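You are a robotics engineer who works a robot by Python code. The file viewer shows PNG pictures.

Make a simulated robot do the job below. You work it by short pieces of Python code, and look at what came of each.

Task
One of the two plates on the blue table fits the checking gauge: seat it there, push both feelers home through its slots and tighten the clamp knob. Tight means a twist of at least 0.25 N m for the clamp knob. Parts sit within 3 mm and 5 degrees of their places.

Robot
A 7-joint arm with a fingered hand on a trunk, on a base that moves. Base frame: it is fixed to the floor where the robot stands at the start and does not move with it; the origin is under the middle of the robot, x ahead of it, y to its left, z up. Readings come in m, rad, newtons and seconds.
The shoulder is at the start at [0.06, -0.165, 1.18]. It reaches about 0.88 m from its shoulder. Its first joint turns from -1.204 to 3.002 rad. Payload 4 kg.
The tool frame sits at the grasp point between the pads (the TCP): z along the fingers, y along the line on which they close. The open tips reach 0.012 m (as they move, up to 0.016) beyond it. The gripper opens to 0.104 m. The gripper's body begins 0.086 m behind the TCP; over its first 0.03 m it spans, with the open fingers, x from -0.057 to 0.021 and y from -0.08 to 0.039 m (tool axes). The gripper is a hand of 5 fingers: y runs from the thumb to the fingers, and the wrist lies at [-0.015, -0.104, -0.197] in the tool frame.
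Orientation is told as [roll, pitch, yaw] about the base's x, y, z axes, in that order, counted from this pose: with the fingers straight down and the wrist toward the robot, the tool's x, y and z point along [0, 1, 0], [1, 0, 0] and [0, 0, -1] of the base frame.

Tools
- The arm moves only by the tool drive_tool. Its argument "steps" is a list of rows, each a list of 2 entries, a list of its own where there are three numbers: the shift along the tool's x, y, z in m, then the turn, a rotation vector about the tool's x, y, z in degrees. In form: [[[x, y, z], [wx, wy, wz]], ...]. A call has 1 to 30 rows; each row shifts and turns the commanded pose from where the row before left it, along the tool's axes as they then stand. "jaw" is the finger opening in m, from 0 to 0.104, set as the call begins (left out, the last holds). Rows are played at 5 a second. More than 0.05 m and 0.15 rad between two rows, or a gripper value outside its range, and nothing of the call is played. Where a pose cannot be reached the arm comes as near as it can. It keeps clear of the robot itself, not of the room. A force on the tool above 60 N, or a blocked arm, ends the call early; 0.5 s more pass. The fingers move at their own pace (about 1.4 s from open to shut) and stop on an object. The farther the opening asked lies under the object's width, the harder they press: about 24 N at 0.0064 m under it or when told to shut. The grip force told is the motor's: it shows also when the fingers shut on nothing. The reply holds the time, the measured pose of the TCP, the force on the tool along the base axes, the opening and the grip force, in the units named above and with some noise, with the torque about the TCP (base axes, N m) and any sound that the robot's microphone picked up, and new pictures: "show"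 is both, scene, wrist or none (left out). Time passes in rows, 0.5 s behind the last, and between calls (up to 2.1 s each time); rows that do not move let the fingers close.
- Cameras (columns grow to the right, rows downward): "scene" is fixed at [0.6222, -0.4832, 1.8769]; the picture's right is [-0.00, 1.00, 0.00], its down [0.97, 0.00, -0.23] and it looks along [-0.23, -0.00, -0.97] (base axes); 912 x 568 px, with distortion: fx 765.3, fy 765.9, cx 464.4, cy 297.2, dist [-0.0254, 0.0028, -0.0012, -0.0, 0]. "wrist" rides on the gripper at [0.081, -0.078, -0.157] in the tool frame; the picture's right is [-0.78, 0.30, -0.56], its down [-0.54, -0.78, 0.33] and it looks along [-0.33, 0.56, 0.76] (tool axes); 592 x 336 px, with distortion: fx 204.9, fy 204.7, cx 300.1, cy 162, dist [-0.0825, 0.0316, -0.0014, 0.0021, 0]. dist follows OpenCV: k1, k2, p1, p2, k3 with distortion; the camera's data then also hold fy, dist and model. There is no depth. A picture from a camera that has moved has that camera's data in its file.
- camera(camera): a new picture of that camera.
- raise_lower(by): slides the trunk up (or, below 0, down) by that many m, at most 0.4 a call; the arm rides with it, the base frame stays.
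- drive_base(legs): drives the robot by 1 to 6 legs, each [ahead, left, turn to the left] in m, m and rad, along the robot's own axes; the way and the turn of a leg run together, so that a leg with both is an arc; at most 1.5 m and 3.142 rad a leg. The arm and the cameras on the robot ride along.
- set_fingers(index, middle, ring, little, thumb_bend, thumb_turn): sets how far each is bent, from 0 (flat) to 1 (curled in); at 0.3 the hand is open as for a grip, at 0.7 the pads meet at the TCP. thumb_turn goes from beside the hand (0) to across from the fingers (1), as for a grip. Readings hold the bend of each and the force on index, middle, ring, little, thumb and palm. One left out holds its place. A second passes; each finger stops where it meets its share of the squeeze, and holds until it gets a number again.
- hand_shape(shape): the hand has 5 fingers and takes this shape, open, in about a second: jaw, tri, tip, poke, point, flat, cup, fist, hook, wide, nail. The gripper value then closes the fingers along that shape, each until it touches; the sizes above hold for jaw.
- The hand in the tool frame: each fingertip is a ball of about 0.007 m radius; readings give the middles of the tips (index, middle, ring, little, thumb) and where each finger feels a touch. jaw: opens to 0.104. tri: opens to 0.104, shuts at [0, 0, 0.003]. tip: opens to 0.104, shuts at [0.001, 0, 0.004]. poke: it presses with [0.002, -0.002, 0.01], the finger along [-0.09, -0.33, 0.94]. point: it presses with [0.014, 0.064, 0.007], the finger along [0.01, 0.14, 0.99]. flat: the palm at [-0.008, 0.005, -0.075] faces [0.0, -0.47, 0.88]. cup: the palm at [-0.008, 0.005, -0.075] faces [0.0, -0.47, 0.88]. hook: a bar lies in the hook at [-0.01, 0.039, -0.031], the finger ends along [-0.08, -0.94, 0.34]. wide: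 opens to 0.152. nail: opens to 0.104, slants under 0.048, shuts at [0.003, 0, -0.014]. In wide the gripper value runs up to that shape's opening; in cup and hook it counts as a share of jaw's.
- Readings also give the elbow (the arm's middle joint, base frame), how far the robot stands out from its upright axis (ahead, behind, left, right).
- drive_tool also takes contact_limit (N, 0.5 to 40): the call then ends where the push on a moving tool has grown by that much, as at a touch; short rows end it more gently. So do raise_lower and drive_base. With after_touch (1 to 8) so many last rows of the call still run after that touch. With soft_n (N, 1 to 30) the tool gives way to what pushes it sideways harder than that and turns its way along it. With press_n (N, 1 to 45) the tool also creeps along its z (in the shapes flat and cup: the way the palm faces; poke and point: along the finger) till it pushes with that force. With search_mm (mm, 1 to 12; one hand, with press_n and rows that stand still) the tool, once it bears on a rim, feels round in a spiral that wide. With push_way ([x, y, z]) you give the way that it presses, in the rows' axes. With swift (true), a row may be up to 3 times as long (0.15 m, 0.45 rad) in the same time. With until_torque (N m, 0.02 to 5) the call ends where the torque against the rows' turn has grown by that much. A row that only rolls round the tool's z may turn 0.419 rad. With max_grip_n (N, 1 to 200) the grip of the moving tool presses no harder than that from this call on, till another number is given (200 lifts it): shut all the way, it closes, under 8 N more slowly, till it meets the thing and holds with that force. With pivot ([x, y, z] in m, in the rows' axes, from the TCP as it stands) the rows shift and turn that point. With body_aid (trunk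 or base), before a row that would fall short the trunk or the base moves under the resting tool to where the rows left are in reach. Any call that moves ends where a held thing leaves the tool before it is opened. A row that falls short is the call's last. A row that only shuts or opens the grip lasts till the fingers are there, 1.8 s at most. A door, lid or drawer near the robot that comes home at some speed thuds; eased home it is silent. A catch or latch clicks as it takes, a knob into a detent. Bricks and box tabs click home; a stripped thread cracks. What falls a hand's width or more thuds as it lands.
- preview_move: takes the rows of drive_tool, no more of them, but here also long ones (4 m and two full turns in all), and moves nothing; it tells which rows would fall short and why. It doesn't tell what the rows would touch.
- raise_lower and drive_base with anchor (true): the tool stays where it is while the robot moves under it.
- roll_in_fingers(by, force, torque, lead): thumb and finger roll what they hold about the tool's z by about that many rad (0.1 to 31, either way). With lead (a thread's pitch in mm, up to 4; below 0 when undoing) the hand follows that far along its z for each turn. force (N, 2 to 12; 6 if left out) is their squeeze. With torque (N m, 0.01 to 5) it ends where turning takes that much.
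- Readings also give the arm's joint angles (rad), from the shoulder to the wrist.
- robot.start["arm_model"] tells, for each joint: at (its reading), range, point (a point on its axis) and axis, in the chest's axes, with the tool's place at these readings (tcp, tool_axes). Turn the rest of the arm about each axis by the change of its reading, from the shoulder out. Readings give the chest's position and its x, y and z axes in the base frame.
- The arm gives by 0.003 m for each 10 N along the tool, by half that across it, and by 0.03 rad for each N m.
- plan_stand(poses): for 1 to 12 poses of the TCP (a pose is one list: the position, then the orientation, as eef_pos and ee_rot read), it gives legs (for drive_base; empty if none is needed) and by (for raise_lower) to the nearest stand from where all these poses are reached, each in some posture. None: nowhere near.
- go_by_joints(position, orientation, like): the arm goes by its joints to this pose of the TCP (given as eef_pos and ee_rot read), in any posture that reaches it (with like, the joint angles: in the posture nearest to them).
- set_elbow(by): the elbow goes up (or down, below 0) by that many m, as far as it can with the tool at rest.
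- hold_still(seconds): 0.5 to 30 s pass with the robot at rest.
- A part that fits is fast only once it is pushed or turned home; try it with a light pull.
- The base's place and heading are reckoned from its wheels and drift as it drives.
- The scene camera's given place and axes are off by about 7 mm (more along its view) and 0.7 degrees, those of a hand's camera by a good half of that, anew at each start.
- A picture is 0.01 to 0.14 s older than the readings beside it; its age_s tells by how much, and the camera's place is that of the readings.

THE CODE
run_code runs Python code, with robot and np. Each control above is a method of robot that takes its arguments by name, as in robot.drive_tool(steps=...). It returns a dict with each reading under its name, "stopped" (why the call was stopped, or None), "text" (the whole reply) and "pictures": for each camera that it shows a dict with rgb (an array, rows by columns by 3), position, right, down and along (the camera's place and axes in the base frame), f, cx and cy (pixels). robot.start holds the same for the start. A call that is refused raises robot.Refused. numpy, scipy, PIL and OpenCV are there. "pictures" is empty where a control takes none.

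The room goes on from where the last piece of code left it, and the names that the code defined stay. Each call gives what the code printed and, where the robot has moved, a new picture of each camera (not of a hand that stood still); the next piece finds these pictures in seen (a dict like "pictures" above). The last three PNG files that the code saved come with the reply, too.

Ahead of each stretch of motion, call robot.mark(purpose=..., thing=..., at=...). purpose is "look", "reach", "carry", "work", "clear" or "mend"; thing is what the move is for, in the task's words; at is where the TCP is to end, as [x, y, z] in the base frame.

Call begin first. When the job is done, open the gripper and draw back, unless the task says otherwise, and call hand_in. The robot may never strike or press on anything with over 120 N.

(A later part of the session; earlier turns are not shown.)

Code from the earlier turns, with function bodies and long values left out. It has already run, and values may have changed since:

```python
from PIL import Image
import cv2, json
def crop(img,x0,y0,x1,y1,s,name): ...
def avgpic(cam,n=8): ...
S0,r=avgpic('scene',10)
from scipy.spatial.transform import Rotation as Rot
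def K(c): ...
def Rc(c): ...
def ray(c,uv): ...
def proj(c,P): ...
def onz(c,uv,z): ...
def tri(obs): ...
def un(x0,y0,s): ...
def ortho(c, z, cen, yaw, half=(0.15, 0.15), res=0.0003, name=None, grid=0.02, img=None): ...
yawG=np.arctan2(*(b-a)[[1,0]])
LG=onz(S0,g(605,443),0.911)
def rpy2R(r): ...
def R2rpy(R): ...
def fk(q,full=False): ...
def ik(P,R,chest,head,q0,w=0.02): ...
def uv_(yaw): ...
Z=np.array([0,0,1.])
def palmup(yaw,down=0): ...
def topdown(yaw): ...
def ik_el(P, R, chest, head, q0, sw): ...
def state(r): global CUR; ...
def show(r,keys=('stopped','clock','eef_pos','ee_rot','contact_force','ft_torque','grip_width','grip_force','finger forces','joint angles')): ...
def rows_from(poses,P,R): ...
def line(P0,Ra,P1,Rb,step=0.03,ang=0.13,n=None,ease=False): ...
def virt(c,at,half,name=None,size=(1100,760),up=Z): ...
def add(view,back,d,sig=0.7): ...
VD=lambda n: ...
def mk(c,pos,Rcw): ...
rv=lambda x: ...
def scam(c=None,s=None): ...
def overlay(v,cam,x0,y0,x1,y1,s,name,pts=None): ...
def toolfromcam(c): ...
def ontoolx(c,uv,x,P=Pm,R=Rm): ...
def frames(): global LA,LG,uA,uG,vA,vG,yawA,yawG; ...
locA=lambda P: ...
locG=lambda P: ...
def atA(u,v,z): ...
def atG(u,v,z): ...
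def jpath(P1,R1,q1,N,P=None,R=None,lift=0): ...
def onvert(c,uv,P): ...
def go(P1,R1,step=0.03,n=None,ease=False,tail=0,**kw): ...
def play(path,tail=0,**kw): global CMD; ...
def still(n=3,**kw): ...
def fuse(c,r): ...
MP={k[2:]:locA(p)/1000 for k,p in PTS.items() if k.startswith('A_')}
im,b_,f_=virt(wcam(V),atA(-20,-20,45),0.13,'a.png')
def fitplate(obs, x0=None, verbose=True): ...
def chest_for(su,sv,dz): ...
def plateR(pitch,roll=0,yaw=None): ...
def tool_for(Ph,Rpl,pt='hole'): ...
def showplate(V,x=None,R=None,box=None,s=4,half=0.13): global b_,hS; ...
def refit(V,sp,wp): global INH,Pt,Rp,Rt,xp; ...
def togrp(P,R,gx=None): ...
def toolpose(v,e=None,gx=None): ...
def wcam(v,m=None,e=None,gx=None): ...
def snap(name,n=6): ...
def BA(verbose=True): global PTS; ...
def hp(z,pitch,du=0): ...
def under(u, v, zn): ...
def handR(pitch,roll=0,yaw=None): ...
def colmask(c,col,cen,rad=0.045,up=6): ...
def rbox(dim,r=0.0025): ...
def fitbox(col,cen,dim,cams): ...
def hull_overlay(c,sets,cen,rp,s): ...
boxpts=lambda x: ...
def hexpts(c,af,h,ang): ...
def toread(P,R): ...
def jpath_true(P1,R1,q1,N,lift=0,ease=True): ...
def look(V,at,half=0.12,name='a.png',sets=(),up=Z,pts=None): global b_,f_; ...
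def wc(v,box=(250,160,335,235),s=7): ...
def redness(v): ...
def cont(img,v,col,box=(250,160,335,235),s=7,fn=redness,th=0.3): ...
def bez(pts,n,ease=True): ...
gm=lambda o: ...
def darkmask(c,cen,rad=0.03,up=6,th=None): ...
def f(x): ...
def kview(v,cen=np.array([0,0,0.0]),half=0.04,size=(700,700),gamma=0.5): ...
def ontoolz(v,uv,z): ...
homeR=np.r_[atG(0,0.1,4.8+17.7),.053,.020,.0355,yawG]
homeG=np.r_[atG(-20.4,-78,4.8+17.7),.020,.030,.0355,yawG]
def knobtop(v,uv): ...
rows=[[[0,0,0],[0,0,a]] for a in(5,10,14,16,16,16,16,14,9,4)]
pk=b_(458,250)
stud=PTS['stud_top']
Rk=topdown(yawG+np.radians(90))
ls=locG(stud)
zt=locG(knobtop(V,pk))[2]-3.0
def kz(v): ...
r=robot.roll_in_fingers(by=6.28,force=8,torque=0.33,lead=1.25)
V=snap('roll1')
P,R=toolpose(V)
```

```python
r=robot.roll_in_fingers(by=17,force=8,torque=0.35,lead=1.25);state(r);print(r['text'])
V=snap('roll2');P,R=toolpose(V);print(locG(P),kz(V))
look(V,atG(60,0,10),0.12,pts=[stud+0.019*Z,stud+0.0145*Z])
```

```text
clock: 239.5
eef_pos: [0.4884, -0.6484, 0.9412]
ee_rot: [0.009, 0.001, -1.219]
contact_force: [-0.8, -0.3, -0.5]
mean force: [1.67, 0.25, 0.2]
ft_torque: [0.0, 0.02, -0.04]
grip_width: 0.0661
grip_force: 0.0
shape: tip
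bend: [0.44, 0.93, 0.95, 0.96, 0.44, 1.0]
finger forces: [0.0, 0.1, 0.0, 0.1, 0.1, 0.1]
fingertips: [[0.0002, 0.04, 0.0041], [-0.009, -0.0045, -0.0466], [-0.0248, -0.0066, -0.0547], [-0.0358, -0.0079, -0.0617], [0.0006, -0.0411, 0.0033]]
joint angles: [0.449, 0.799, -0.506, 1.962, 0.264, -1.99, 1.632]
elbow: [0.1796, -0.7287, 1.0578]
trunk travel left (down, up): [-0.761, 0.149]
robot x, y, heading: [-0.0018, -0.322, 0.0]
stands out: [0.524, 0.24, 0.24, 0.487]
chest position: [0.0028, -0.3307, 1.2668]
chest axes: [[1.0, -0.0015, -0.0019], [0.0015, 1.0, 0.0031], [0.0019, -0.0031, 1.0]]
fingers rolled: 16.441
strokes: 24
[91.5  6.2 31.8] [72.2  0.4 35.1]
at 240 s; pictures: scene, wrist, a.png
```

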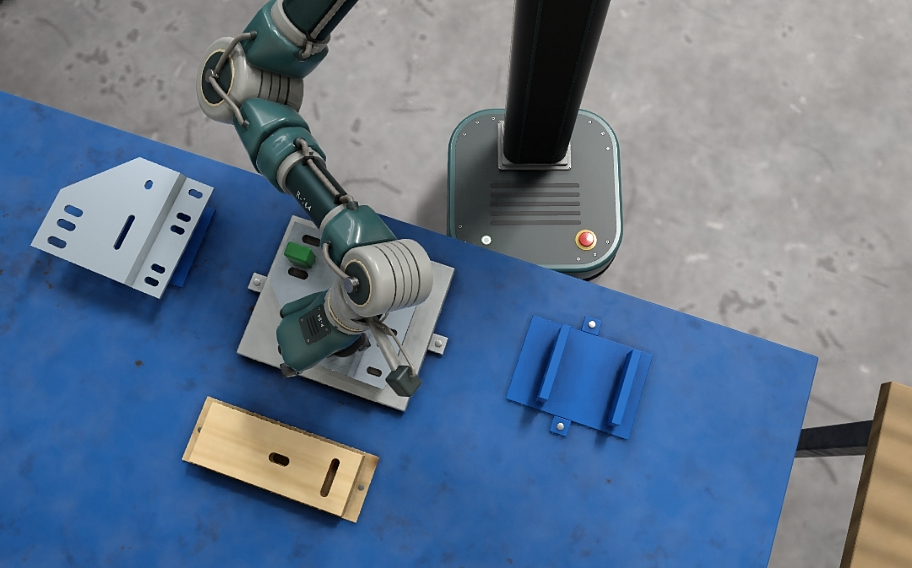

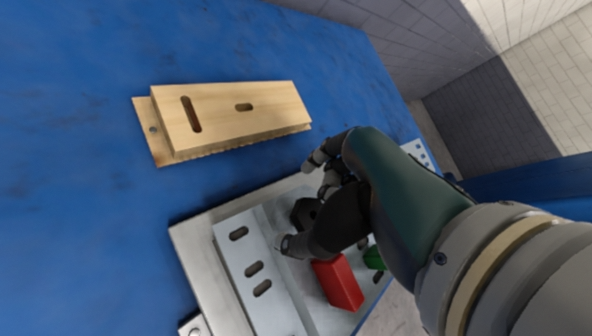

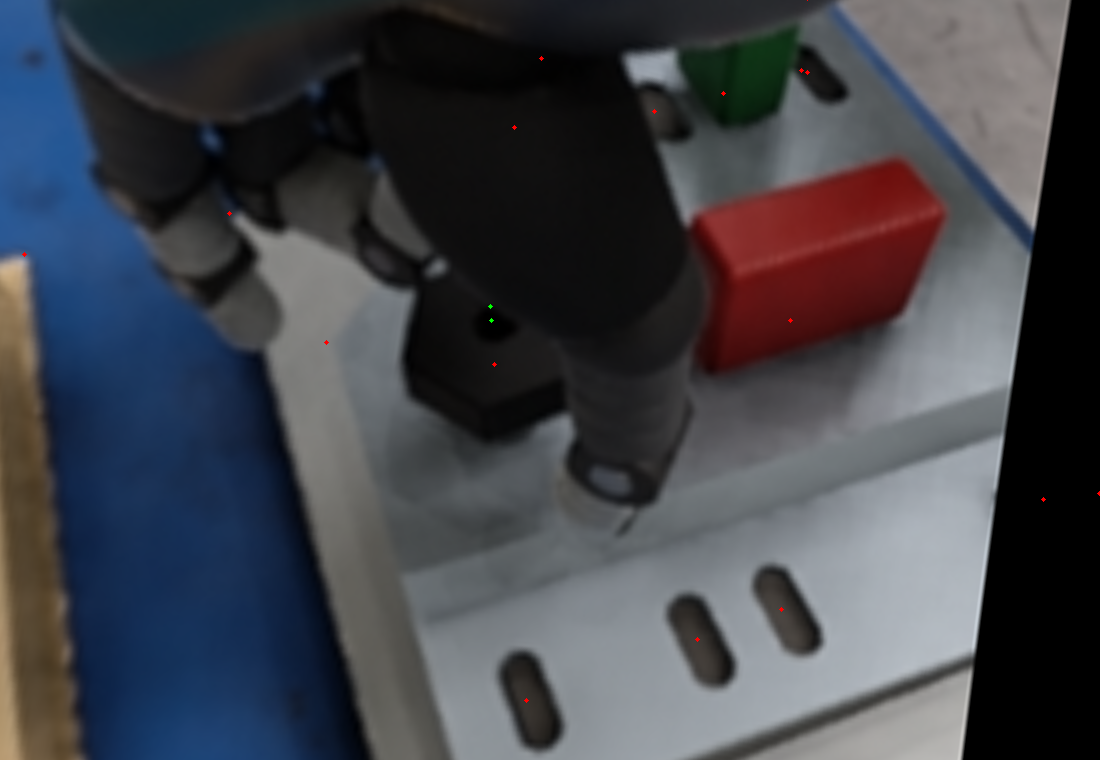

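```python
print({k:v for k,v in r.items() if k in('stopped','sound','sounds')},list(r.keys()))
add('roll2',b_,dict(P_f5=(531,700),P_f4=(701,640),P_f3=(788,610),G_fr=(232,216),T_bnr=(28,257)),0.6)
pk=b_(494,323);pv=[b_(487,403),b_(404,358)];BA(False);P,R=toolpose(V);stud=PTS['stud_top']
kt=knobtop(V,pk);print('tool',locG(P),'knob',locG(kt))
for p in pv: q=locG(onz(wcam(V),p,kt[2]))-locG(kt);print(q,np.linalg.norm(q),np.degrees(np.arctan2(q[1],q[0])))
o=ortho(wcam(V),kt[2],stud,yawG,(0.04,0.04),res=0.0001,grid=0.01,img=gm(V['W']['f32']),name='o.png')
```

```text
{'stopped': None} ['stopped', 'text', 'clock', 'eef_pos', 'ee_rot', 'contact_force', 'mean force', 'ft_torque', 'grip_width', 'grip_force', 'shape', 'bend', 'finger forces', 'fingertips', 'joint angles', 'elbow', 'trunk travel left (down, up)', 'robot x, y, heading', 'stands out', 'chest position', 'chest axes', 'fingers rolled', 'strokes', 'pictures']
tool [92.1  5.9 31.9] knob [72.5  0.2 36. ]
[ 7.3 17.4  0. ] 18.8692872149427 67.23999074233954
[18.8  2.1  0. ] 18.91692363995795 6.373639365877509
at 240 s; pictures: o.png
```

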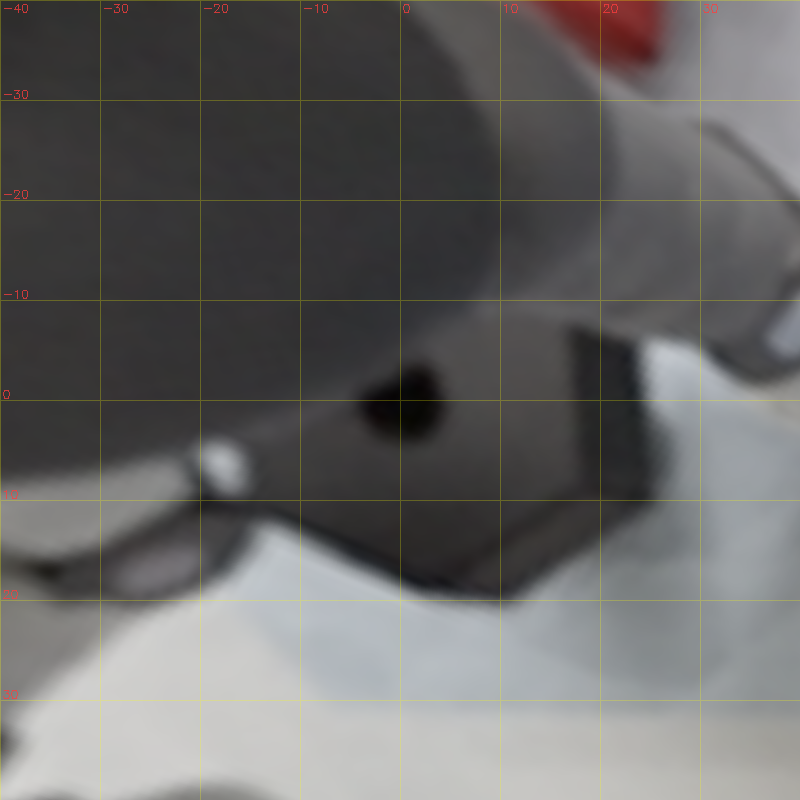

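```python
CMD=(P,R);l=locG(P);y0=np.arctan2(R[1,1],R[0,1])-yawG;y1=np.radians(35);ls=locG(stud)
path=[]
for p,s in bez([l,(l[0],l[1],62),(ls[0],ls[1],62),(ls[0],ls[1],60)],16):
    e=np.clip((s-0.12)/0.88,0,1);path.append((atG(*p),topdown(yawG+y0+(y1-y0)*e)))
rows=rows_from(path,*CMD);print(max(np.linalg.norm(x[1]) for x in rows),robot.preview_move(steps=rows)['text'][:60])
robot.mark(purpose='mend',thing='the clamp knob',at=atG(ls[0],ls[1],33.5).tolist())
r=play(path,contact_limit=8);show(r,('stopped','contact_force','eef_pos','ee_rot','joint angles'))
if not r['stopped']:
    r=robot.hand_shape(shape='tri');state(r)
    V=snap('reK');print(locG(toolpose(V)[0]));look(V,atG(50,-10,10),0.13,pts=[stud+0.0143*Z])
```

```text
8.360707731796253 every row is in reach
fingertips at the last pose, as now be
err [-1.2  3.6 -0.6] [-0.0014 -0.0025  0.0036]
stopped None
contact_force [0.0, -0.7, -0.9]
eef_pos [0.4677, -0.6484, 0.969]
ee_rot [-0.002, -0.002, 0.285]
joint angles [0.133, 1.422, -0.353, 2.04, 1.141, -0.822, 0.321]
[72.3 -0.7 59.9]
at 244 s; pictures: scene, wrist, a.png
```

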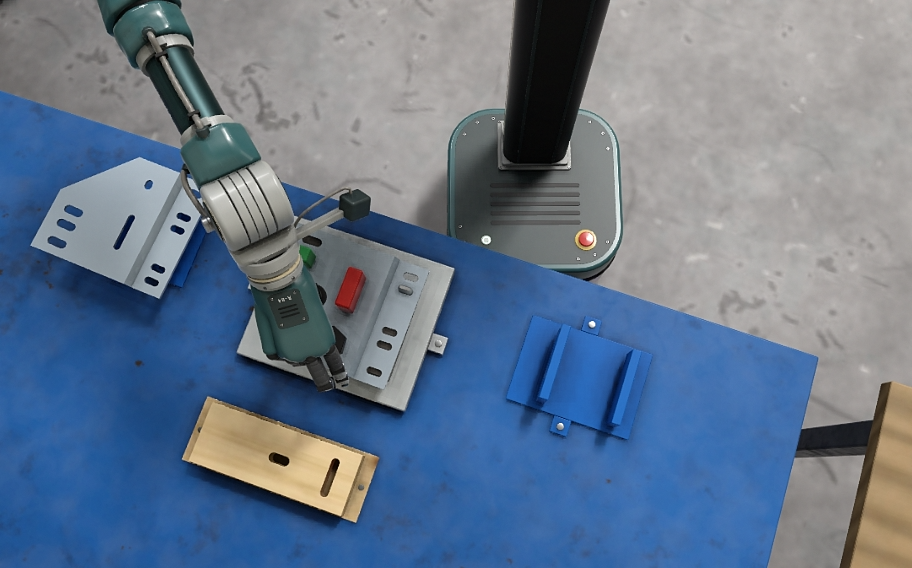

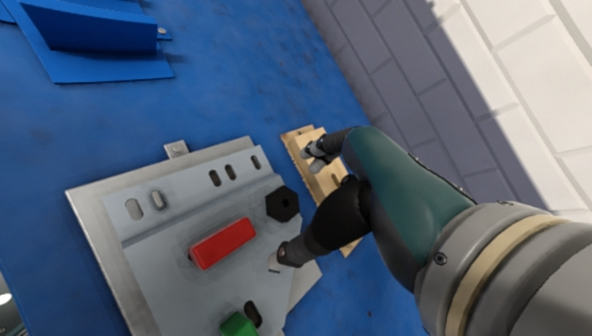

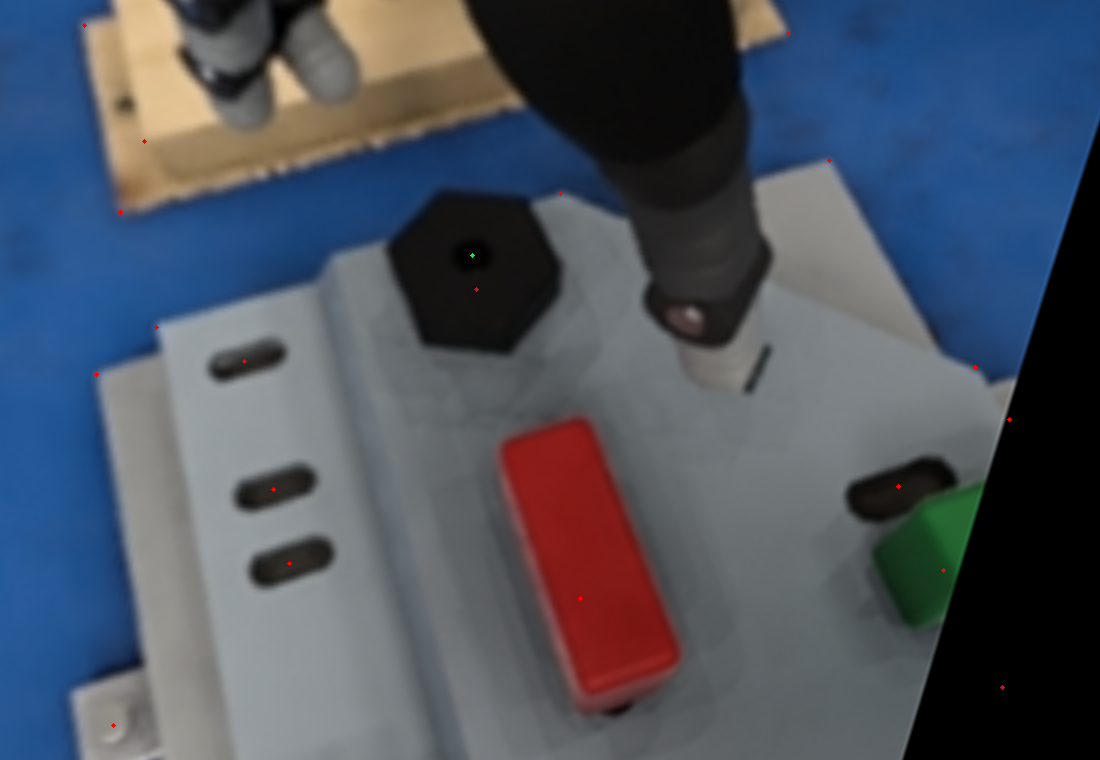

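```python
add('reK',b_,dict(P_f5=(247,360),P_f4=(275,487),P_f3=(292,562),P_br=(158,325),G_fl=(97,374),G_fr=(831,159),P_s3=(902,489),P_l=(978,369),P_bl=(563,193),G_boltL=(115,724)),0.6)
BA(False);P,R=toolpose(V);stud=PTS['stud_top'];print(locG(P),kz(V))
Image.fromarray(np.hstack([hull_overlay(scam(v['S']),[boxpts(homeR),boxpts(homeG)],atG(0,-10,20),40,8) for v in(VD('upK'),V)])).save('t.png')
fr=fitbox('r',atG(0,0,22),[.054,.019,.034],[scam(V['S']),wcam(V),wcam(VD('roll2'))]);print('red top',locG(fr[:3])[2]+fr[5]*500,locG(fr[:3])[2]-fr[5]*500)
o=ortho(wcam(V),LG[2]+0.0362,stud,yawG,(0.03,0.03),res=0.0001,grid=0.01,img=gm(V['W']['f32']),name='o.png')
```

```text
[72.4 -0.3 59.7] [72.5  0.8 36.5]
r [ 1.8 -0.5 25. ] dim [49.879  18.32   34.4181] yaw 0.44379260524119624 [-0.0065 -0.03  ] rms 1.1106678870778086
red top 42.20904099969553 7.790959000304472
at 244 s; pictures: t.png, o.png
```

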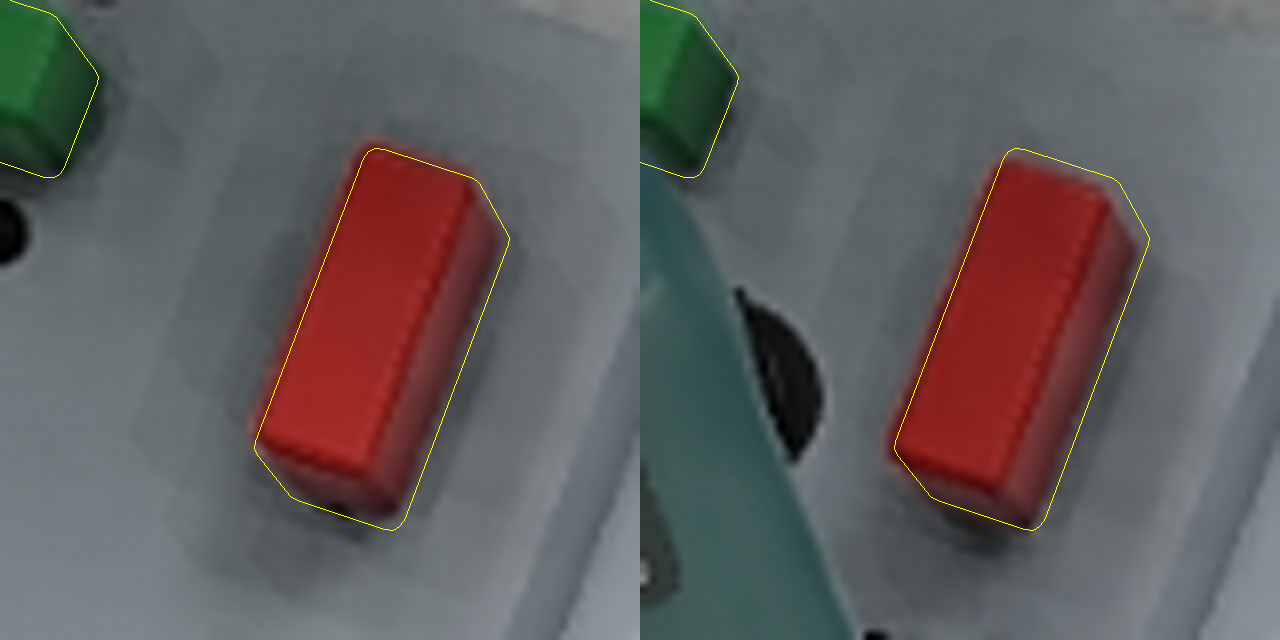

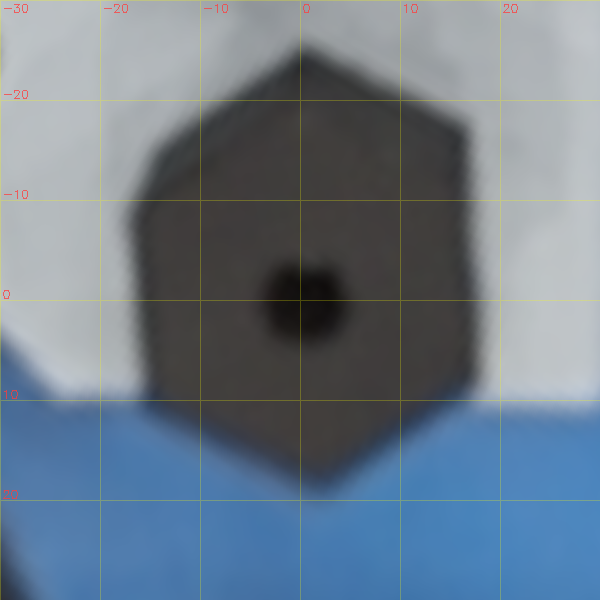

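```python
CMD=(P,R);ls=locG(stud);Rk=topdown(yawG+np.radians(34))
robot.mark(purpose='reach',thing='the clamp knob',at=atG(ls[0],ls[1],33.5).tolist())
path=[(atG(ls[0],ls[1],z),Rk) for z in(59.3,58,55.5,52,47.5,43,39,36,34.2,33.5)]
r=play(path,jaw=0.05,contact_limit=5);show(r,('stopped','contact_force','eef_pos','finger forces'))
if not r['stopped']:
    r=still(3,jaw=0.0);print(r['text'])
V=snap('gripK2');print(locG(toolpose(V)[0]),kz(V))
Image.fromarray(kview(V,np.array([0,0,0.005]),0.04,(700,700))[0]).save('k.png')
```

```text
err [-2.5  5.1 -0.1] [ 0.0037 -0.0021  0.002 ]
stopped None
contact_force [-0.4, -0.4, 0.1]
eef_pos [0.4665, -0.6469, 0.943]
finger forces [0.1, 0.0, 0.1, 0.1, 0.1, 0.0]
clock: 248.4
eef_pos: [0.4677, -0.6474, 0.9413]
ee_rot: [0.001, -0.003, 0.264]
contact_force: [1.6, -3.3, 0.1]
mean force: [0.1, -0.81, 0.09]
ft_torque: [-0.03, -0.02, -0.11]
grip_width: 0.029
grip_force: 23.9
shape: tri
bend: [0.58, 0.58, 1.0, 1.0, 0.57, 1.0]
finger forces: [11.6, 10.0, 0.0, 0.1, 22.4, 0.0]
fingertips: [[0.01, 0.0216, 0.0036], [-0.0088, 0.023, 0.0031], [-0.0241, -0.0067, -0.064], [-0.0361, -0.0065, -0.0681], [-0.0004, -0.0234, 0.003]]
touch: [[0.0088, 0.018, 0.0037], [-0.006, 0.0186, 0.0029], -, -, [0.0004, -0.0187, 0.0028]]
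joint angles: [0.11, 1.372, -0.379, 2.019, 1.056, -0.803, 0.354]
elbow: [0.085, -0.8243, 1.196]
joints allow a turn about the tool's z of: [2.443, -3.316]
trunk travel left (down, up): [-0.761, 0.149]
robot x, y, heading: [-0.0018, -0.322, 0.0]
stands out: [0.531, 0.24, 0.24, 0.575]
chest position: [0.0019, -0.3339, 1.2669]
chest axes: [[1.0, -0.0017, -0.0014], [0.0018, 1.0, 0.0042], [0.0014, -0.0042, 1.0]]
[71.9 -0.  32.6] [72.4  0.3 35.2]
at 248 s; pictures: scene, wrist, k.png
```

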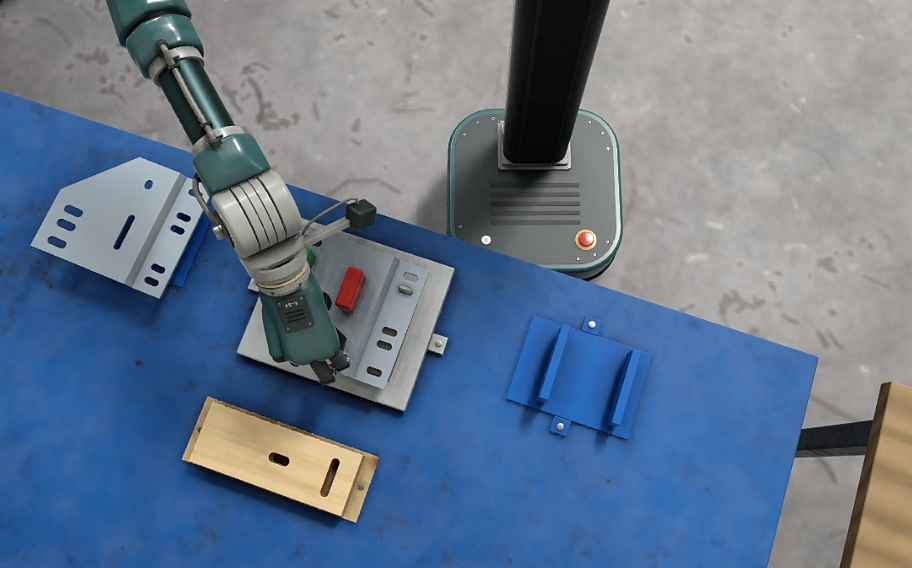

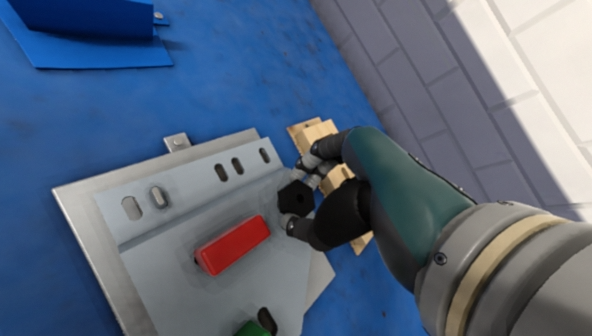

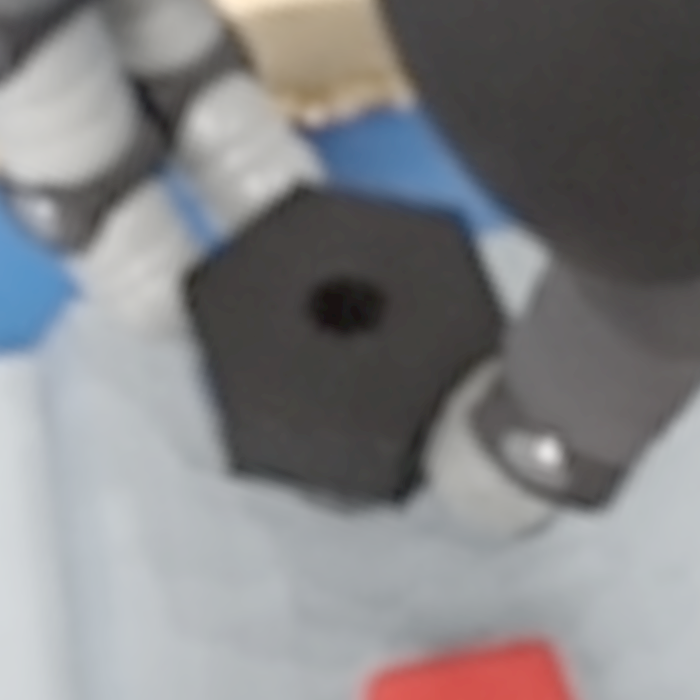

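```python
robot.mark(purpose='work',thing='the clamp knob',at=atG(ls[0],ls[1],33).tolist())
r=robot.drive_tool(steps=[[[0,0,0],[0,0,2.0]]]*25,until_torque=0.43);state(r);CMD=None;print(r['text'])
V=snap('tight1');P,R=toolpose(V);print(locG(P),np.degrees(np.arctan2(R[1,1],R[0,1])-yawG))
Image.fromarray(kview(V,np.array([0,0,0.005]),0.04,(700,700))[0]).save('k.png')
Image.fromarray(np.hstack([ortho(wcam(v),LG[2]+0.036,stud,yawG,(0.03,0.03),res=0.0001,grid=0.01,img=gm(v['W']['f32'])) for v in(VD('gripK2'),V)])).save('o.png')
```

```text
clock: 250.9
eef_pos: [0.4666, -0.647, 0.9427]
ee_rot: [0.005, 0.001, 0.044]
contact_force: [-0.7, 0.8, -0.1]
ft_torque: [0.0, -0.04, 0.45]
grip_width: 0.0267
grip_force: 23.3
shape: tri
bend: [0.59, 0.59, 1.0, 1.0, 0.58, 1.0]
finger forces: [14.0, 9.4, 0.0, 0.0, 25.4, 0.0]
fingertips: [[0.0108, 0.0215, 0.0041], [-0.0077, 0.0212, 0.0039], [-0.0247, -0.0041, -0.0661], [-0.0374, -0.006, -0.0696], [-0.0032, -0.0232, 0.0015]]
touch: [[0.0072, 0.0164, 0.0038], [-0.0071, 0.0181, 0.0031], -, -, [-0.0018, -0.0187, 0.0016]]
joint angles: [0.094, 1.323, -0.353, 2.077, 0.841, -0.935, 0.679]
elbow: [0.0853, -0.8191, 1.1777]
joints allow a turn about the tool's z of: [1.222, -3.491]
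trunk travel left (down, up): [-0.761, 0.149]
robot x, y, heading: [-0.0018, -0.322, 0.0]
stands out: [0.53, 0.24, 0.24, 0.573]
chest position: [0.0018, -0.3334, 1.2669]
chest axes: [[1.0, -0.0017, -0.0013], [0.0017, 1.0, 0.0038], [0.0013, -0.0038, 1.0]]
stopped in row 8: the torque grew by the amount asked; the commanded pose is now the measured one
[70.4  0.9 33.8] 21.384356115894715
at 251 s; pictures: scene, wrist, k.png, o.png
```

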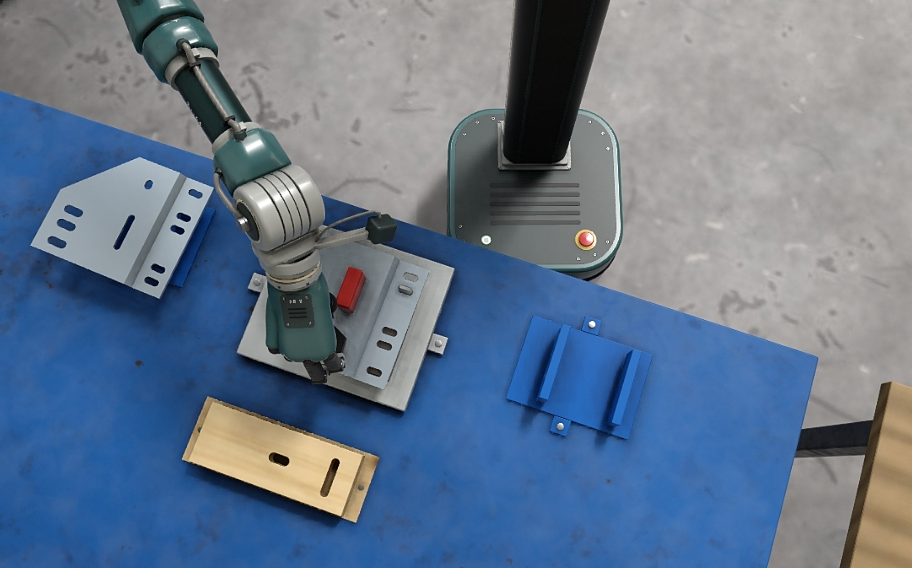

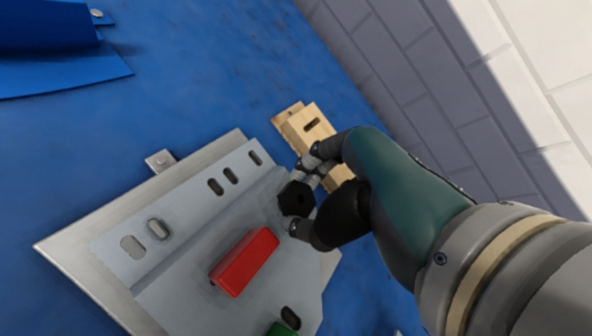

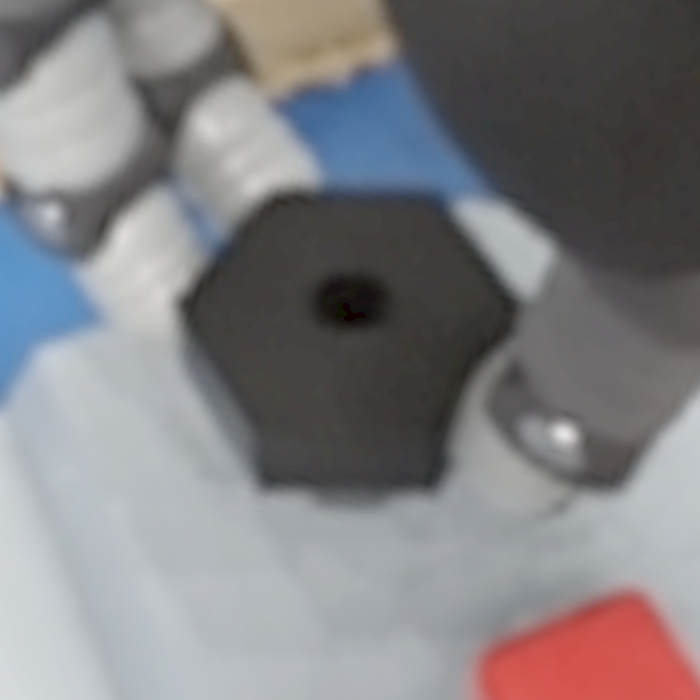

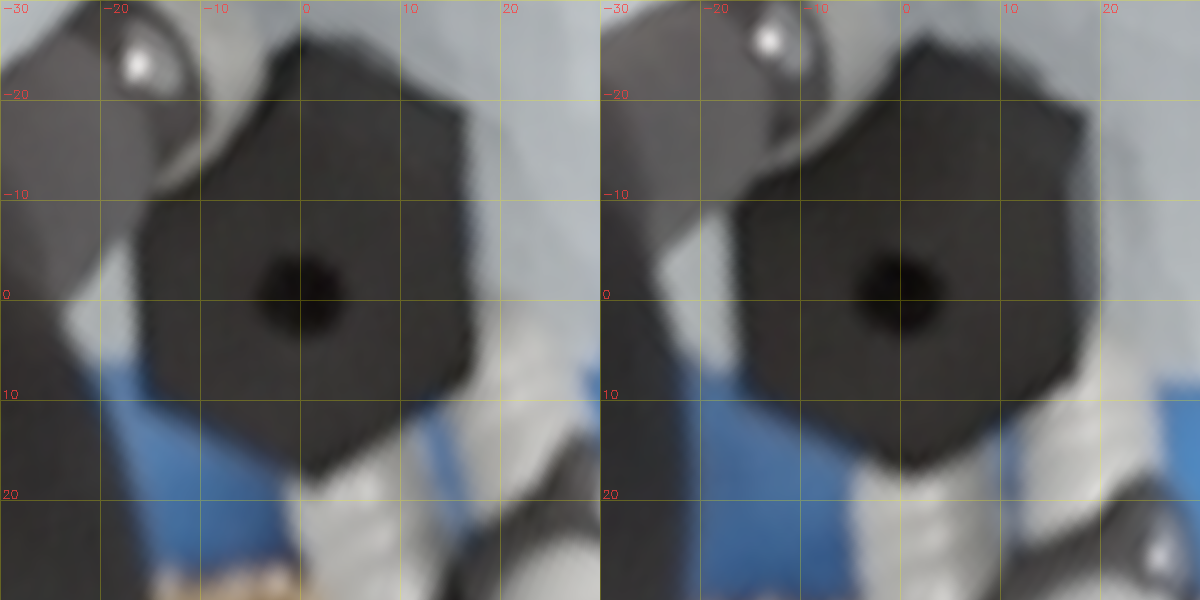

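```python
CMD=(P,R);l=locG(P);Rf=topdown(yawG+np.radians(30))
end=(90,-140,140)
robot.mark(purpose='clear',thing='the clamp knob',at=atG(*end).tolist())
path=[(P,R)]*3+[(P+z/1000*Z,R) for z in(2,8,17)]+[(atG(*p),R@rv(Rot.from_matrix(R.T@Rf).as_rotvec()*s)) for p,s in bez([(l[0],l[1],l[2]+17),(l[0],l[1],110),(85,-70,140),end],10,ease=False)]
print(robot.preview_move(steps=rows_from(path,*CMD))['text'][:60])
r=play(path,jaw=0.054);show(r);print(r['text'][-200:])
V=snap('end',8)
c=proj(scam(),atG(20,-15,5))[0];x0,y0=int(c[0])-110,int(c[1])-110;hS=un(x0,y0,4)
xs=np.r_[LG+0.0047*Z,0,0,yawG]
b=hull_overlay(scam(V['S']),[boxpts(homeR),boxpts(homeG),hexpts(atG(72.3,0.3,36.3),0.033,0.0127,yawG+np.radians(4))],atG(20,-15,5),110,4)
for p in MP.values(): cv2.circle(b,tuple(int(q) for q in (proj(scam(),xs[:3]+plateR(0)@p)[0]-[x0,y0]+.5)*4),2,(0,255,0),-1)
Image.fromarray(b).save('h.png')
look(V,atG(20,-15,10),0.15,sets=[boxpts(homeR),boxpts(homeG),hexpts(atG(72.3,0.3,36.3),0.033,0.0127,yawG+np.radians(4))])
```

```text
every row is in reach
fingertips at the last pose, as now be
err [-1.7  4.   0.1] [-0.0016 -0.0023 -0.0112]
stopped None
clock 255.6
eef_pos [0.4385, -0.7865, 1.0497]
ee_rot [-0.002, -0.002, 0.183]
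contact_force [-0.3, 0.8, 0.3]
ft_torque [0.01, 0.02, -0.02]
grip_width 0.0542
grip_force 0.1
finger forces [0.1, 0.0, 0.0, 0.0, 0.0, 0.0]
joint angles [0.358, 1.904, -0.696, 1.866, 1.909, -0.543, -0.185]
y, heading: [-0.0018, -0.322, 0.0]
stands out: [0.509, 0.24, 0.24, 0.561]
chest position: [0.0007, -0.3339, 1.2651]
chest axes: [[1.0, -0.0016, -0.0009], [0.0016, 1.0, 0.0045], [0.0008, -0.0045, 1.0]]
at 256 s; pictures: scene, wrist, h.png, a.png
```

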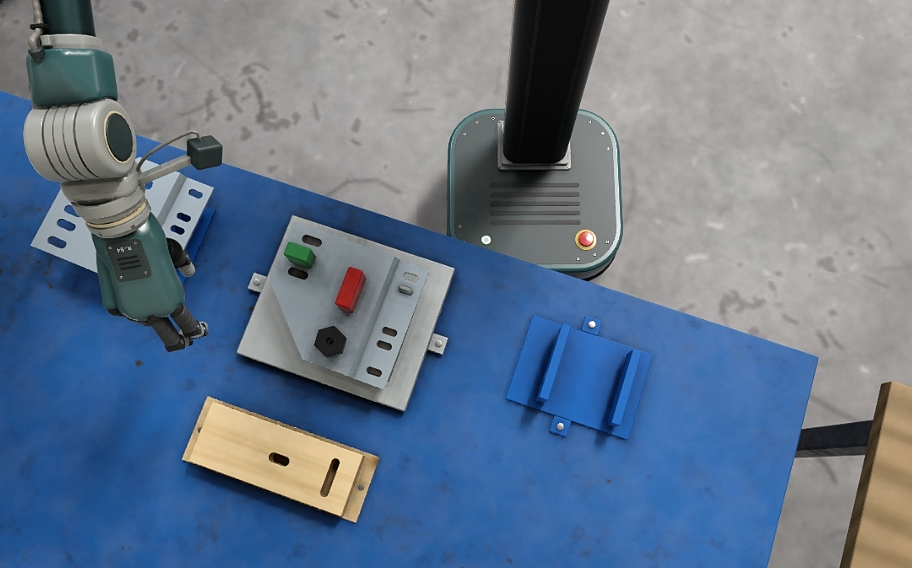

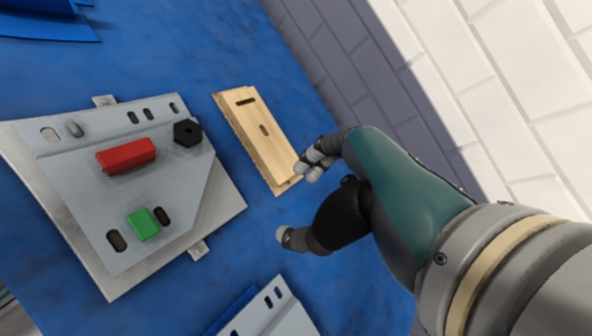

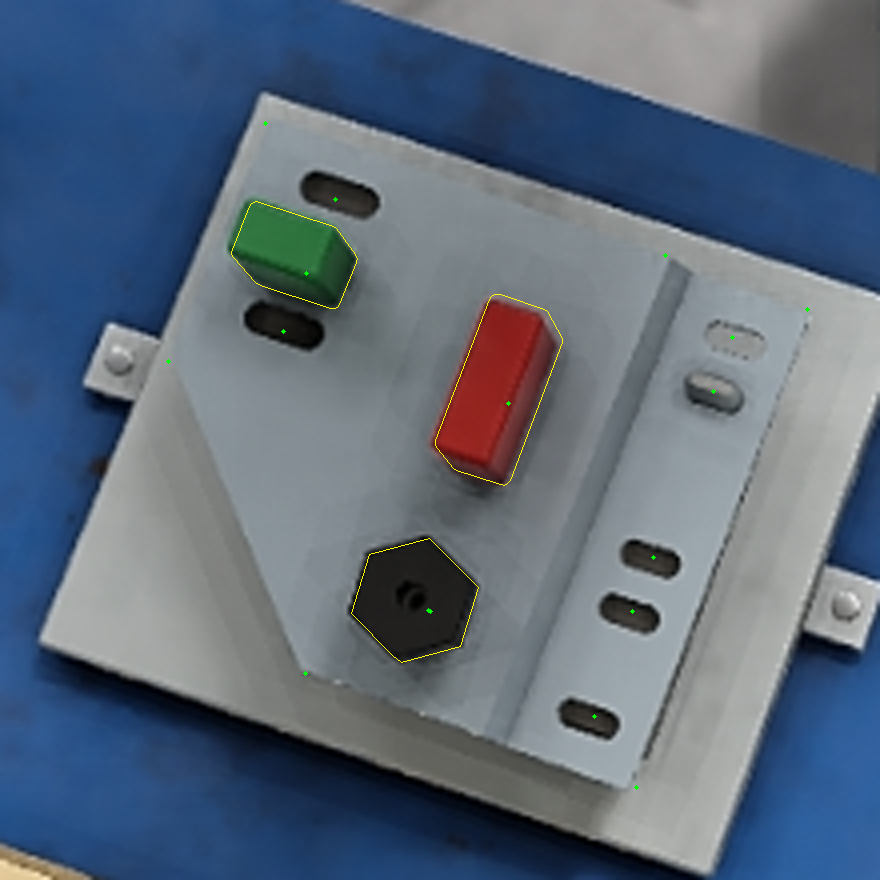

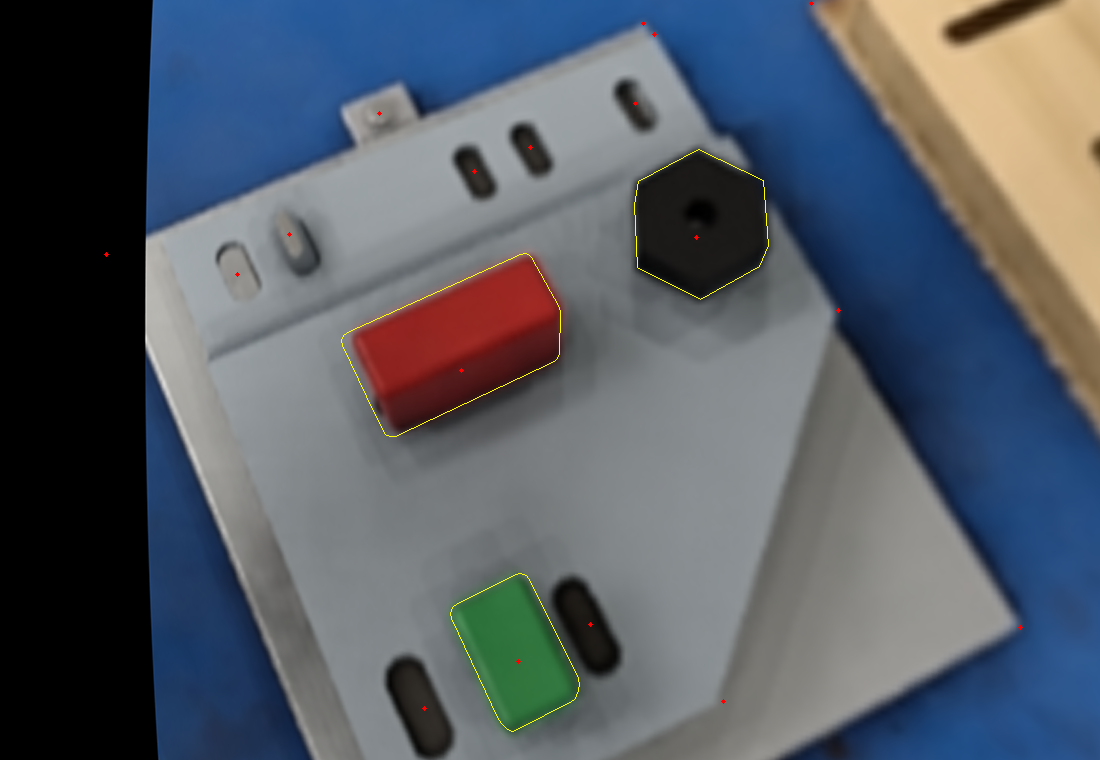

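```python
add('end',b_,dict(G_boltL=(380,115),G_fr=(1021,629),G_fl=(645,22),pin_top=(288,233),T_bnl=(812,6)),0.6);BA(False)
xp=xs
refit(V,dict(s1=(340,195),s3=(284,326),f1=(736,340),f3=(651,559),f4=(630,613),f5=(589,719),l=(168,355),bl=(302,671),br=(630,789)),dict(s1=(420,706),s3=(587,626),f1=(238,272),f3=(475,172),f4=(531,149),f5=(636,105),l=(718,703),bl=(837,313)))
print('plate centre',locG(xp[:3]),'yaw',np.degrees(xp[5]-yawG),'knob top',kz(V))
fr=fitbox('r',atG(0,0,22),[.054,.019,.034],[scam(V['S']),wcam(V),wcam(VD('tight1'))]);print('red top/bottom',locG(fr[:3])[2]+fr[5]*500,locG(fr[:3])[2]-fr[5]*500)
fg=fitbox('g',atG(-20,-78,22),[.019,.03,.034],[scam(V['S']),wcam(V),wcam(VD('hovK'))]);print('green top/bottom',locG(fg[:3])[2]+fg[5]*500,locG(fg[:3])[2]-fg[5]*500)
a=S0['rgb'][140:320,20:230];b=VD('reK')['S']['rgb'][140:320,20:230];c=V['S']['rgb'][140:320,20:230]
Image.fromarray(cv2.resize(np.hstack([a,b,c]),None,fx=2.4,fy=2.4,interpolation=cv2.INTER_CUBIC)).save('b.png')
```

```text
origin [ 0.4005 -0.6285  0.915 ] roll,pitch,yaw [ -0.363    0.3249 -19.8944] sd [0.1906 0.1917 0.587 ] [0.4825 0.573  0.1047] rms 0.437740619262457
[[-0.6, 0.3], [0.5, 0.1], [-1.2, 0.0], [0.0, 0.1], [0.0, 0.1], [0.2, -0.8], [1.2, -0.3], [-0.2, -1.0], [0.2, 0.0], [-0.1, 0.0], [0.1, -0.5], [0.2, -0.4], [0.3, -0.1], [0.1, 0.0], [-0.3, 0.4], [0.4, -0.2], [-0.1, -0.1]]
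tool in plate [  90.7148 -139.7525  135.0009]
tl [ -64.9 -107.9    6.4]
l [  20.4 -109.6    5.9]
bl [102.5 -31.7   5. ]
br [103.9  79.   -5.3]
tr [-61.3  81.8  -4.4]
hole [71.6 -1.   4.9]
f2 [-25.8  61.1  -4.5]
plate centre [-0.1  0.5  5.3] yaw -1.019821743552311 knob top [71.9  0.7 37.2]
r [ 1.1 -0.8 25.5] dim [50.7252 19.353  29.8571] yaw 0.08174125763457522 [-0.2284 -0.027 ] rms 0.6072353098971971
red top/bottom 40.42854508176225 10.571454918237748
g [-20.7 -78.   25.8] dim [19.8706 30.908  31.8506] yaw -0.15349377064203343 [0.1114 0.0045] rms 0.6395641002362203
green top/bottom 41.72530854236318 9.874691457636823
at 256 s; pictures: b.png
```

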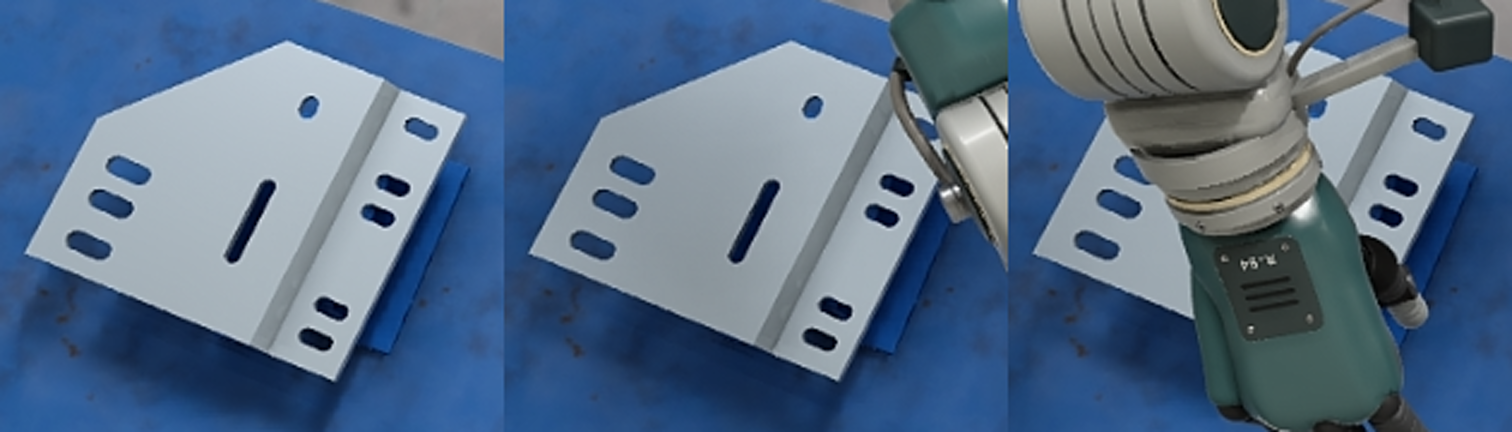

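Request:
hand_in()

```text
Handed in.
```

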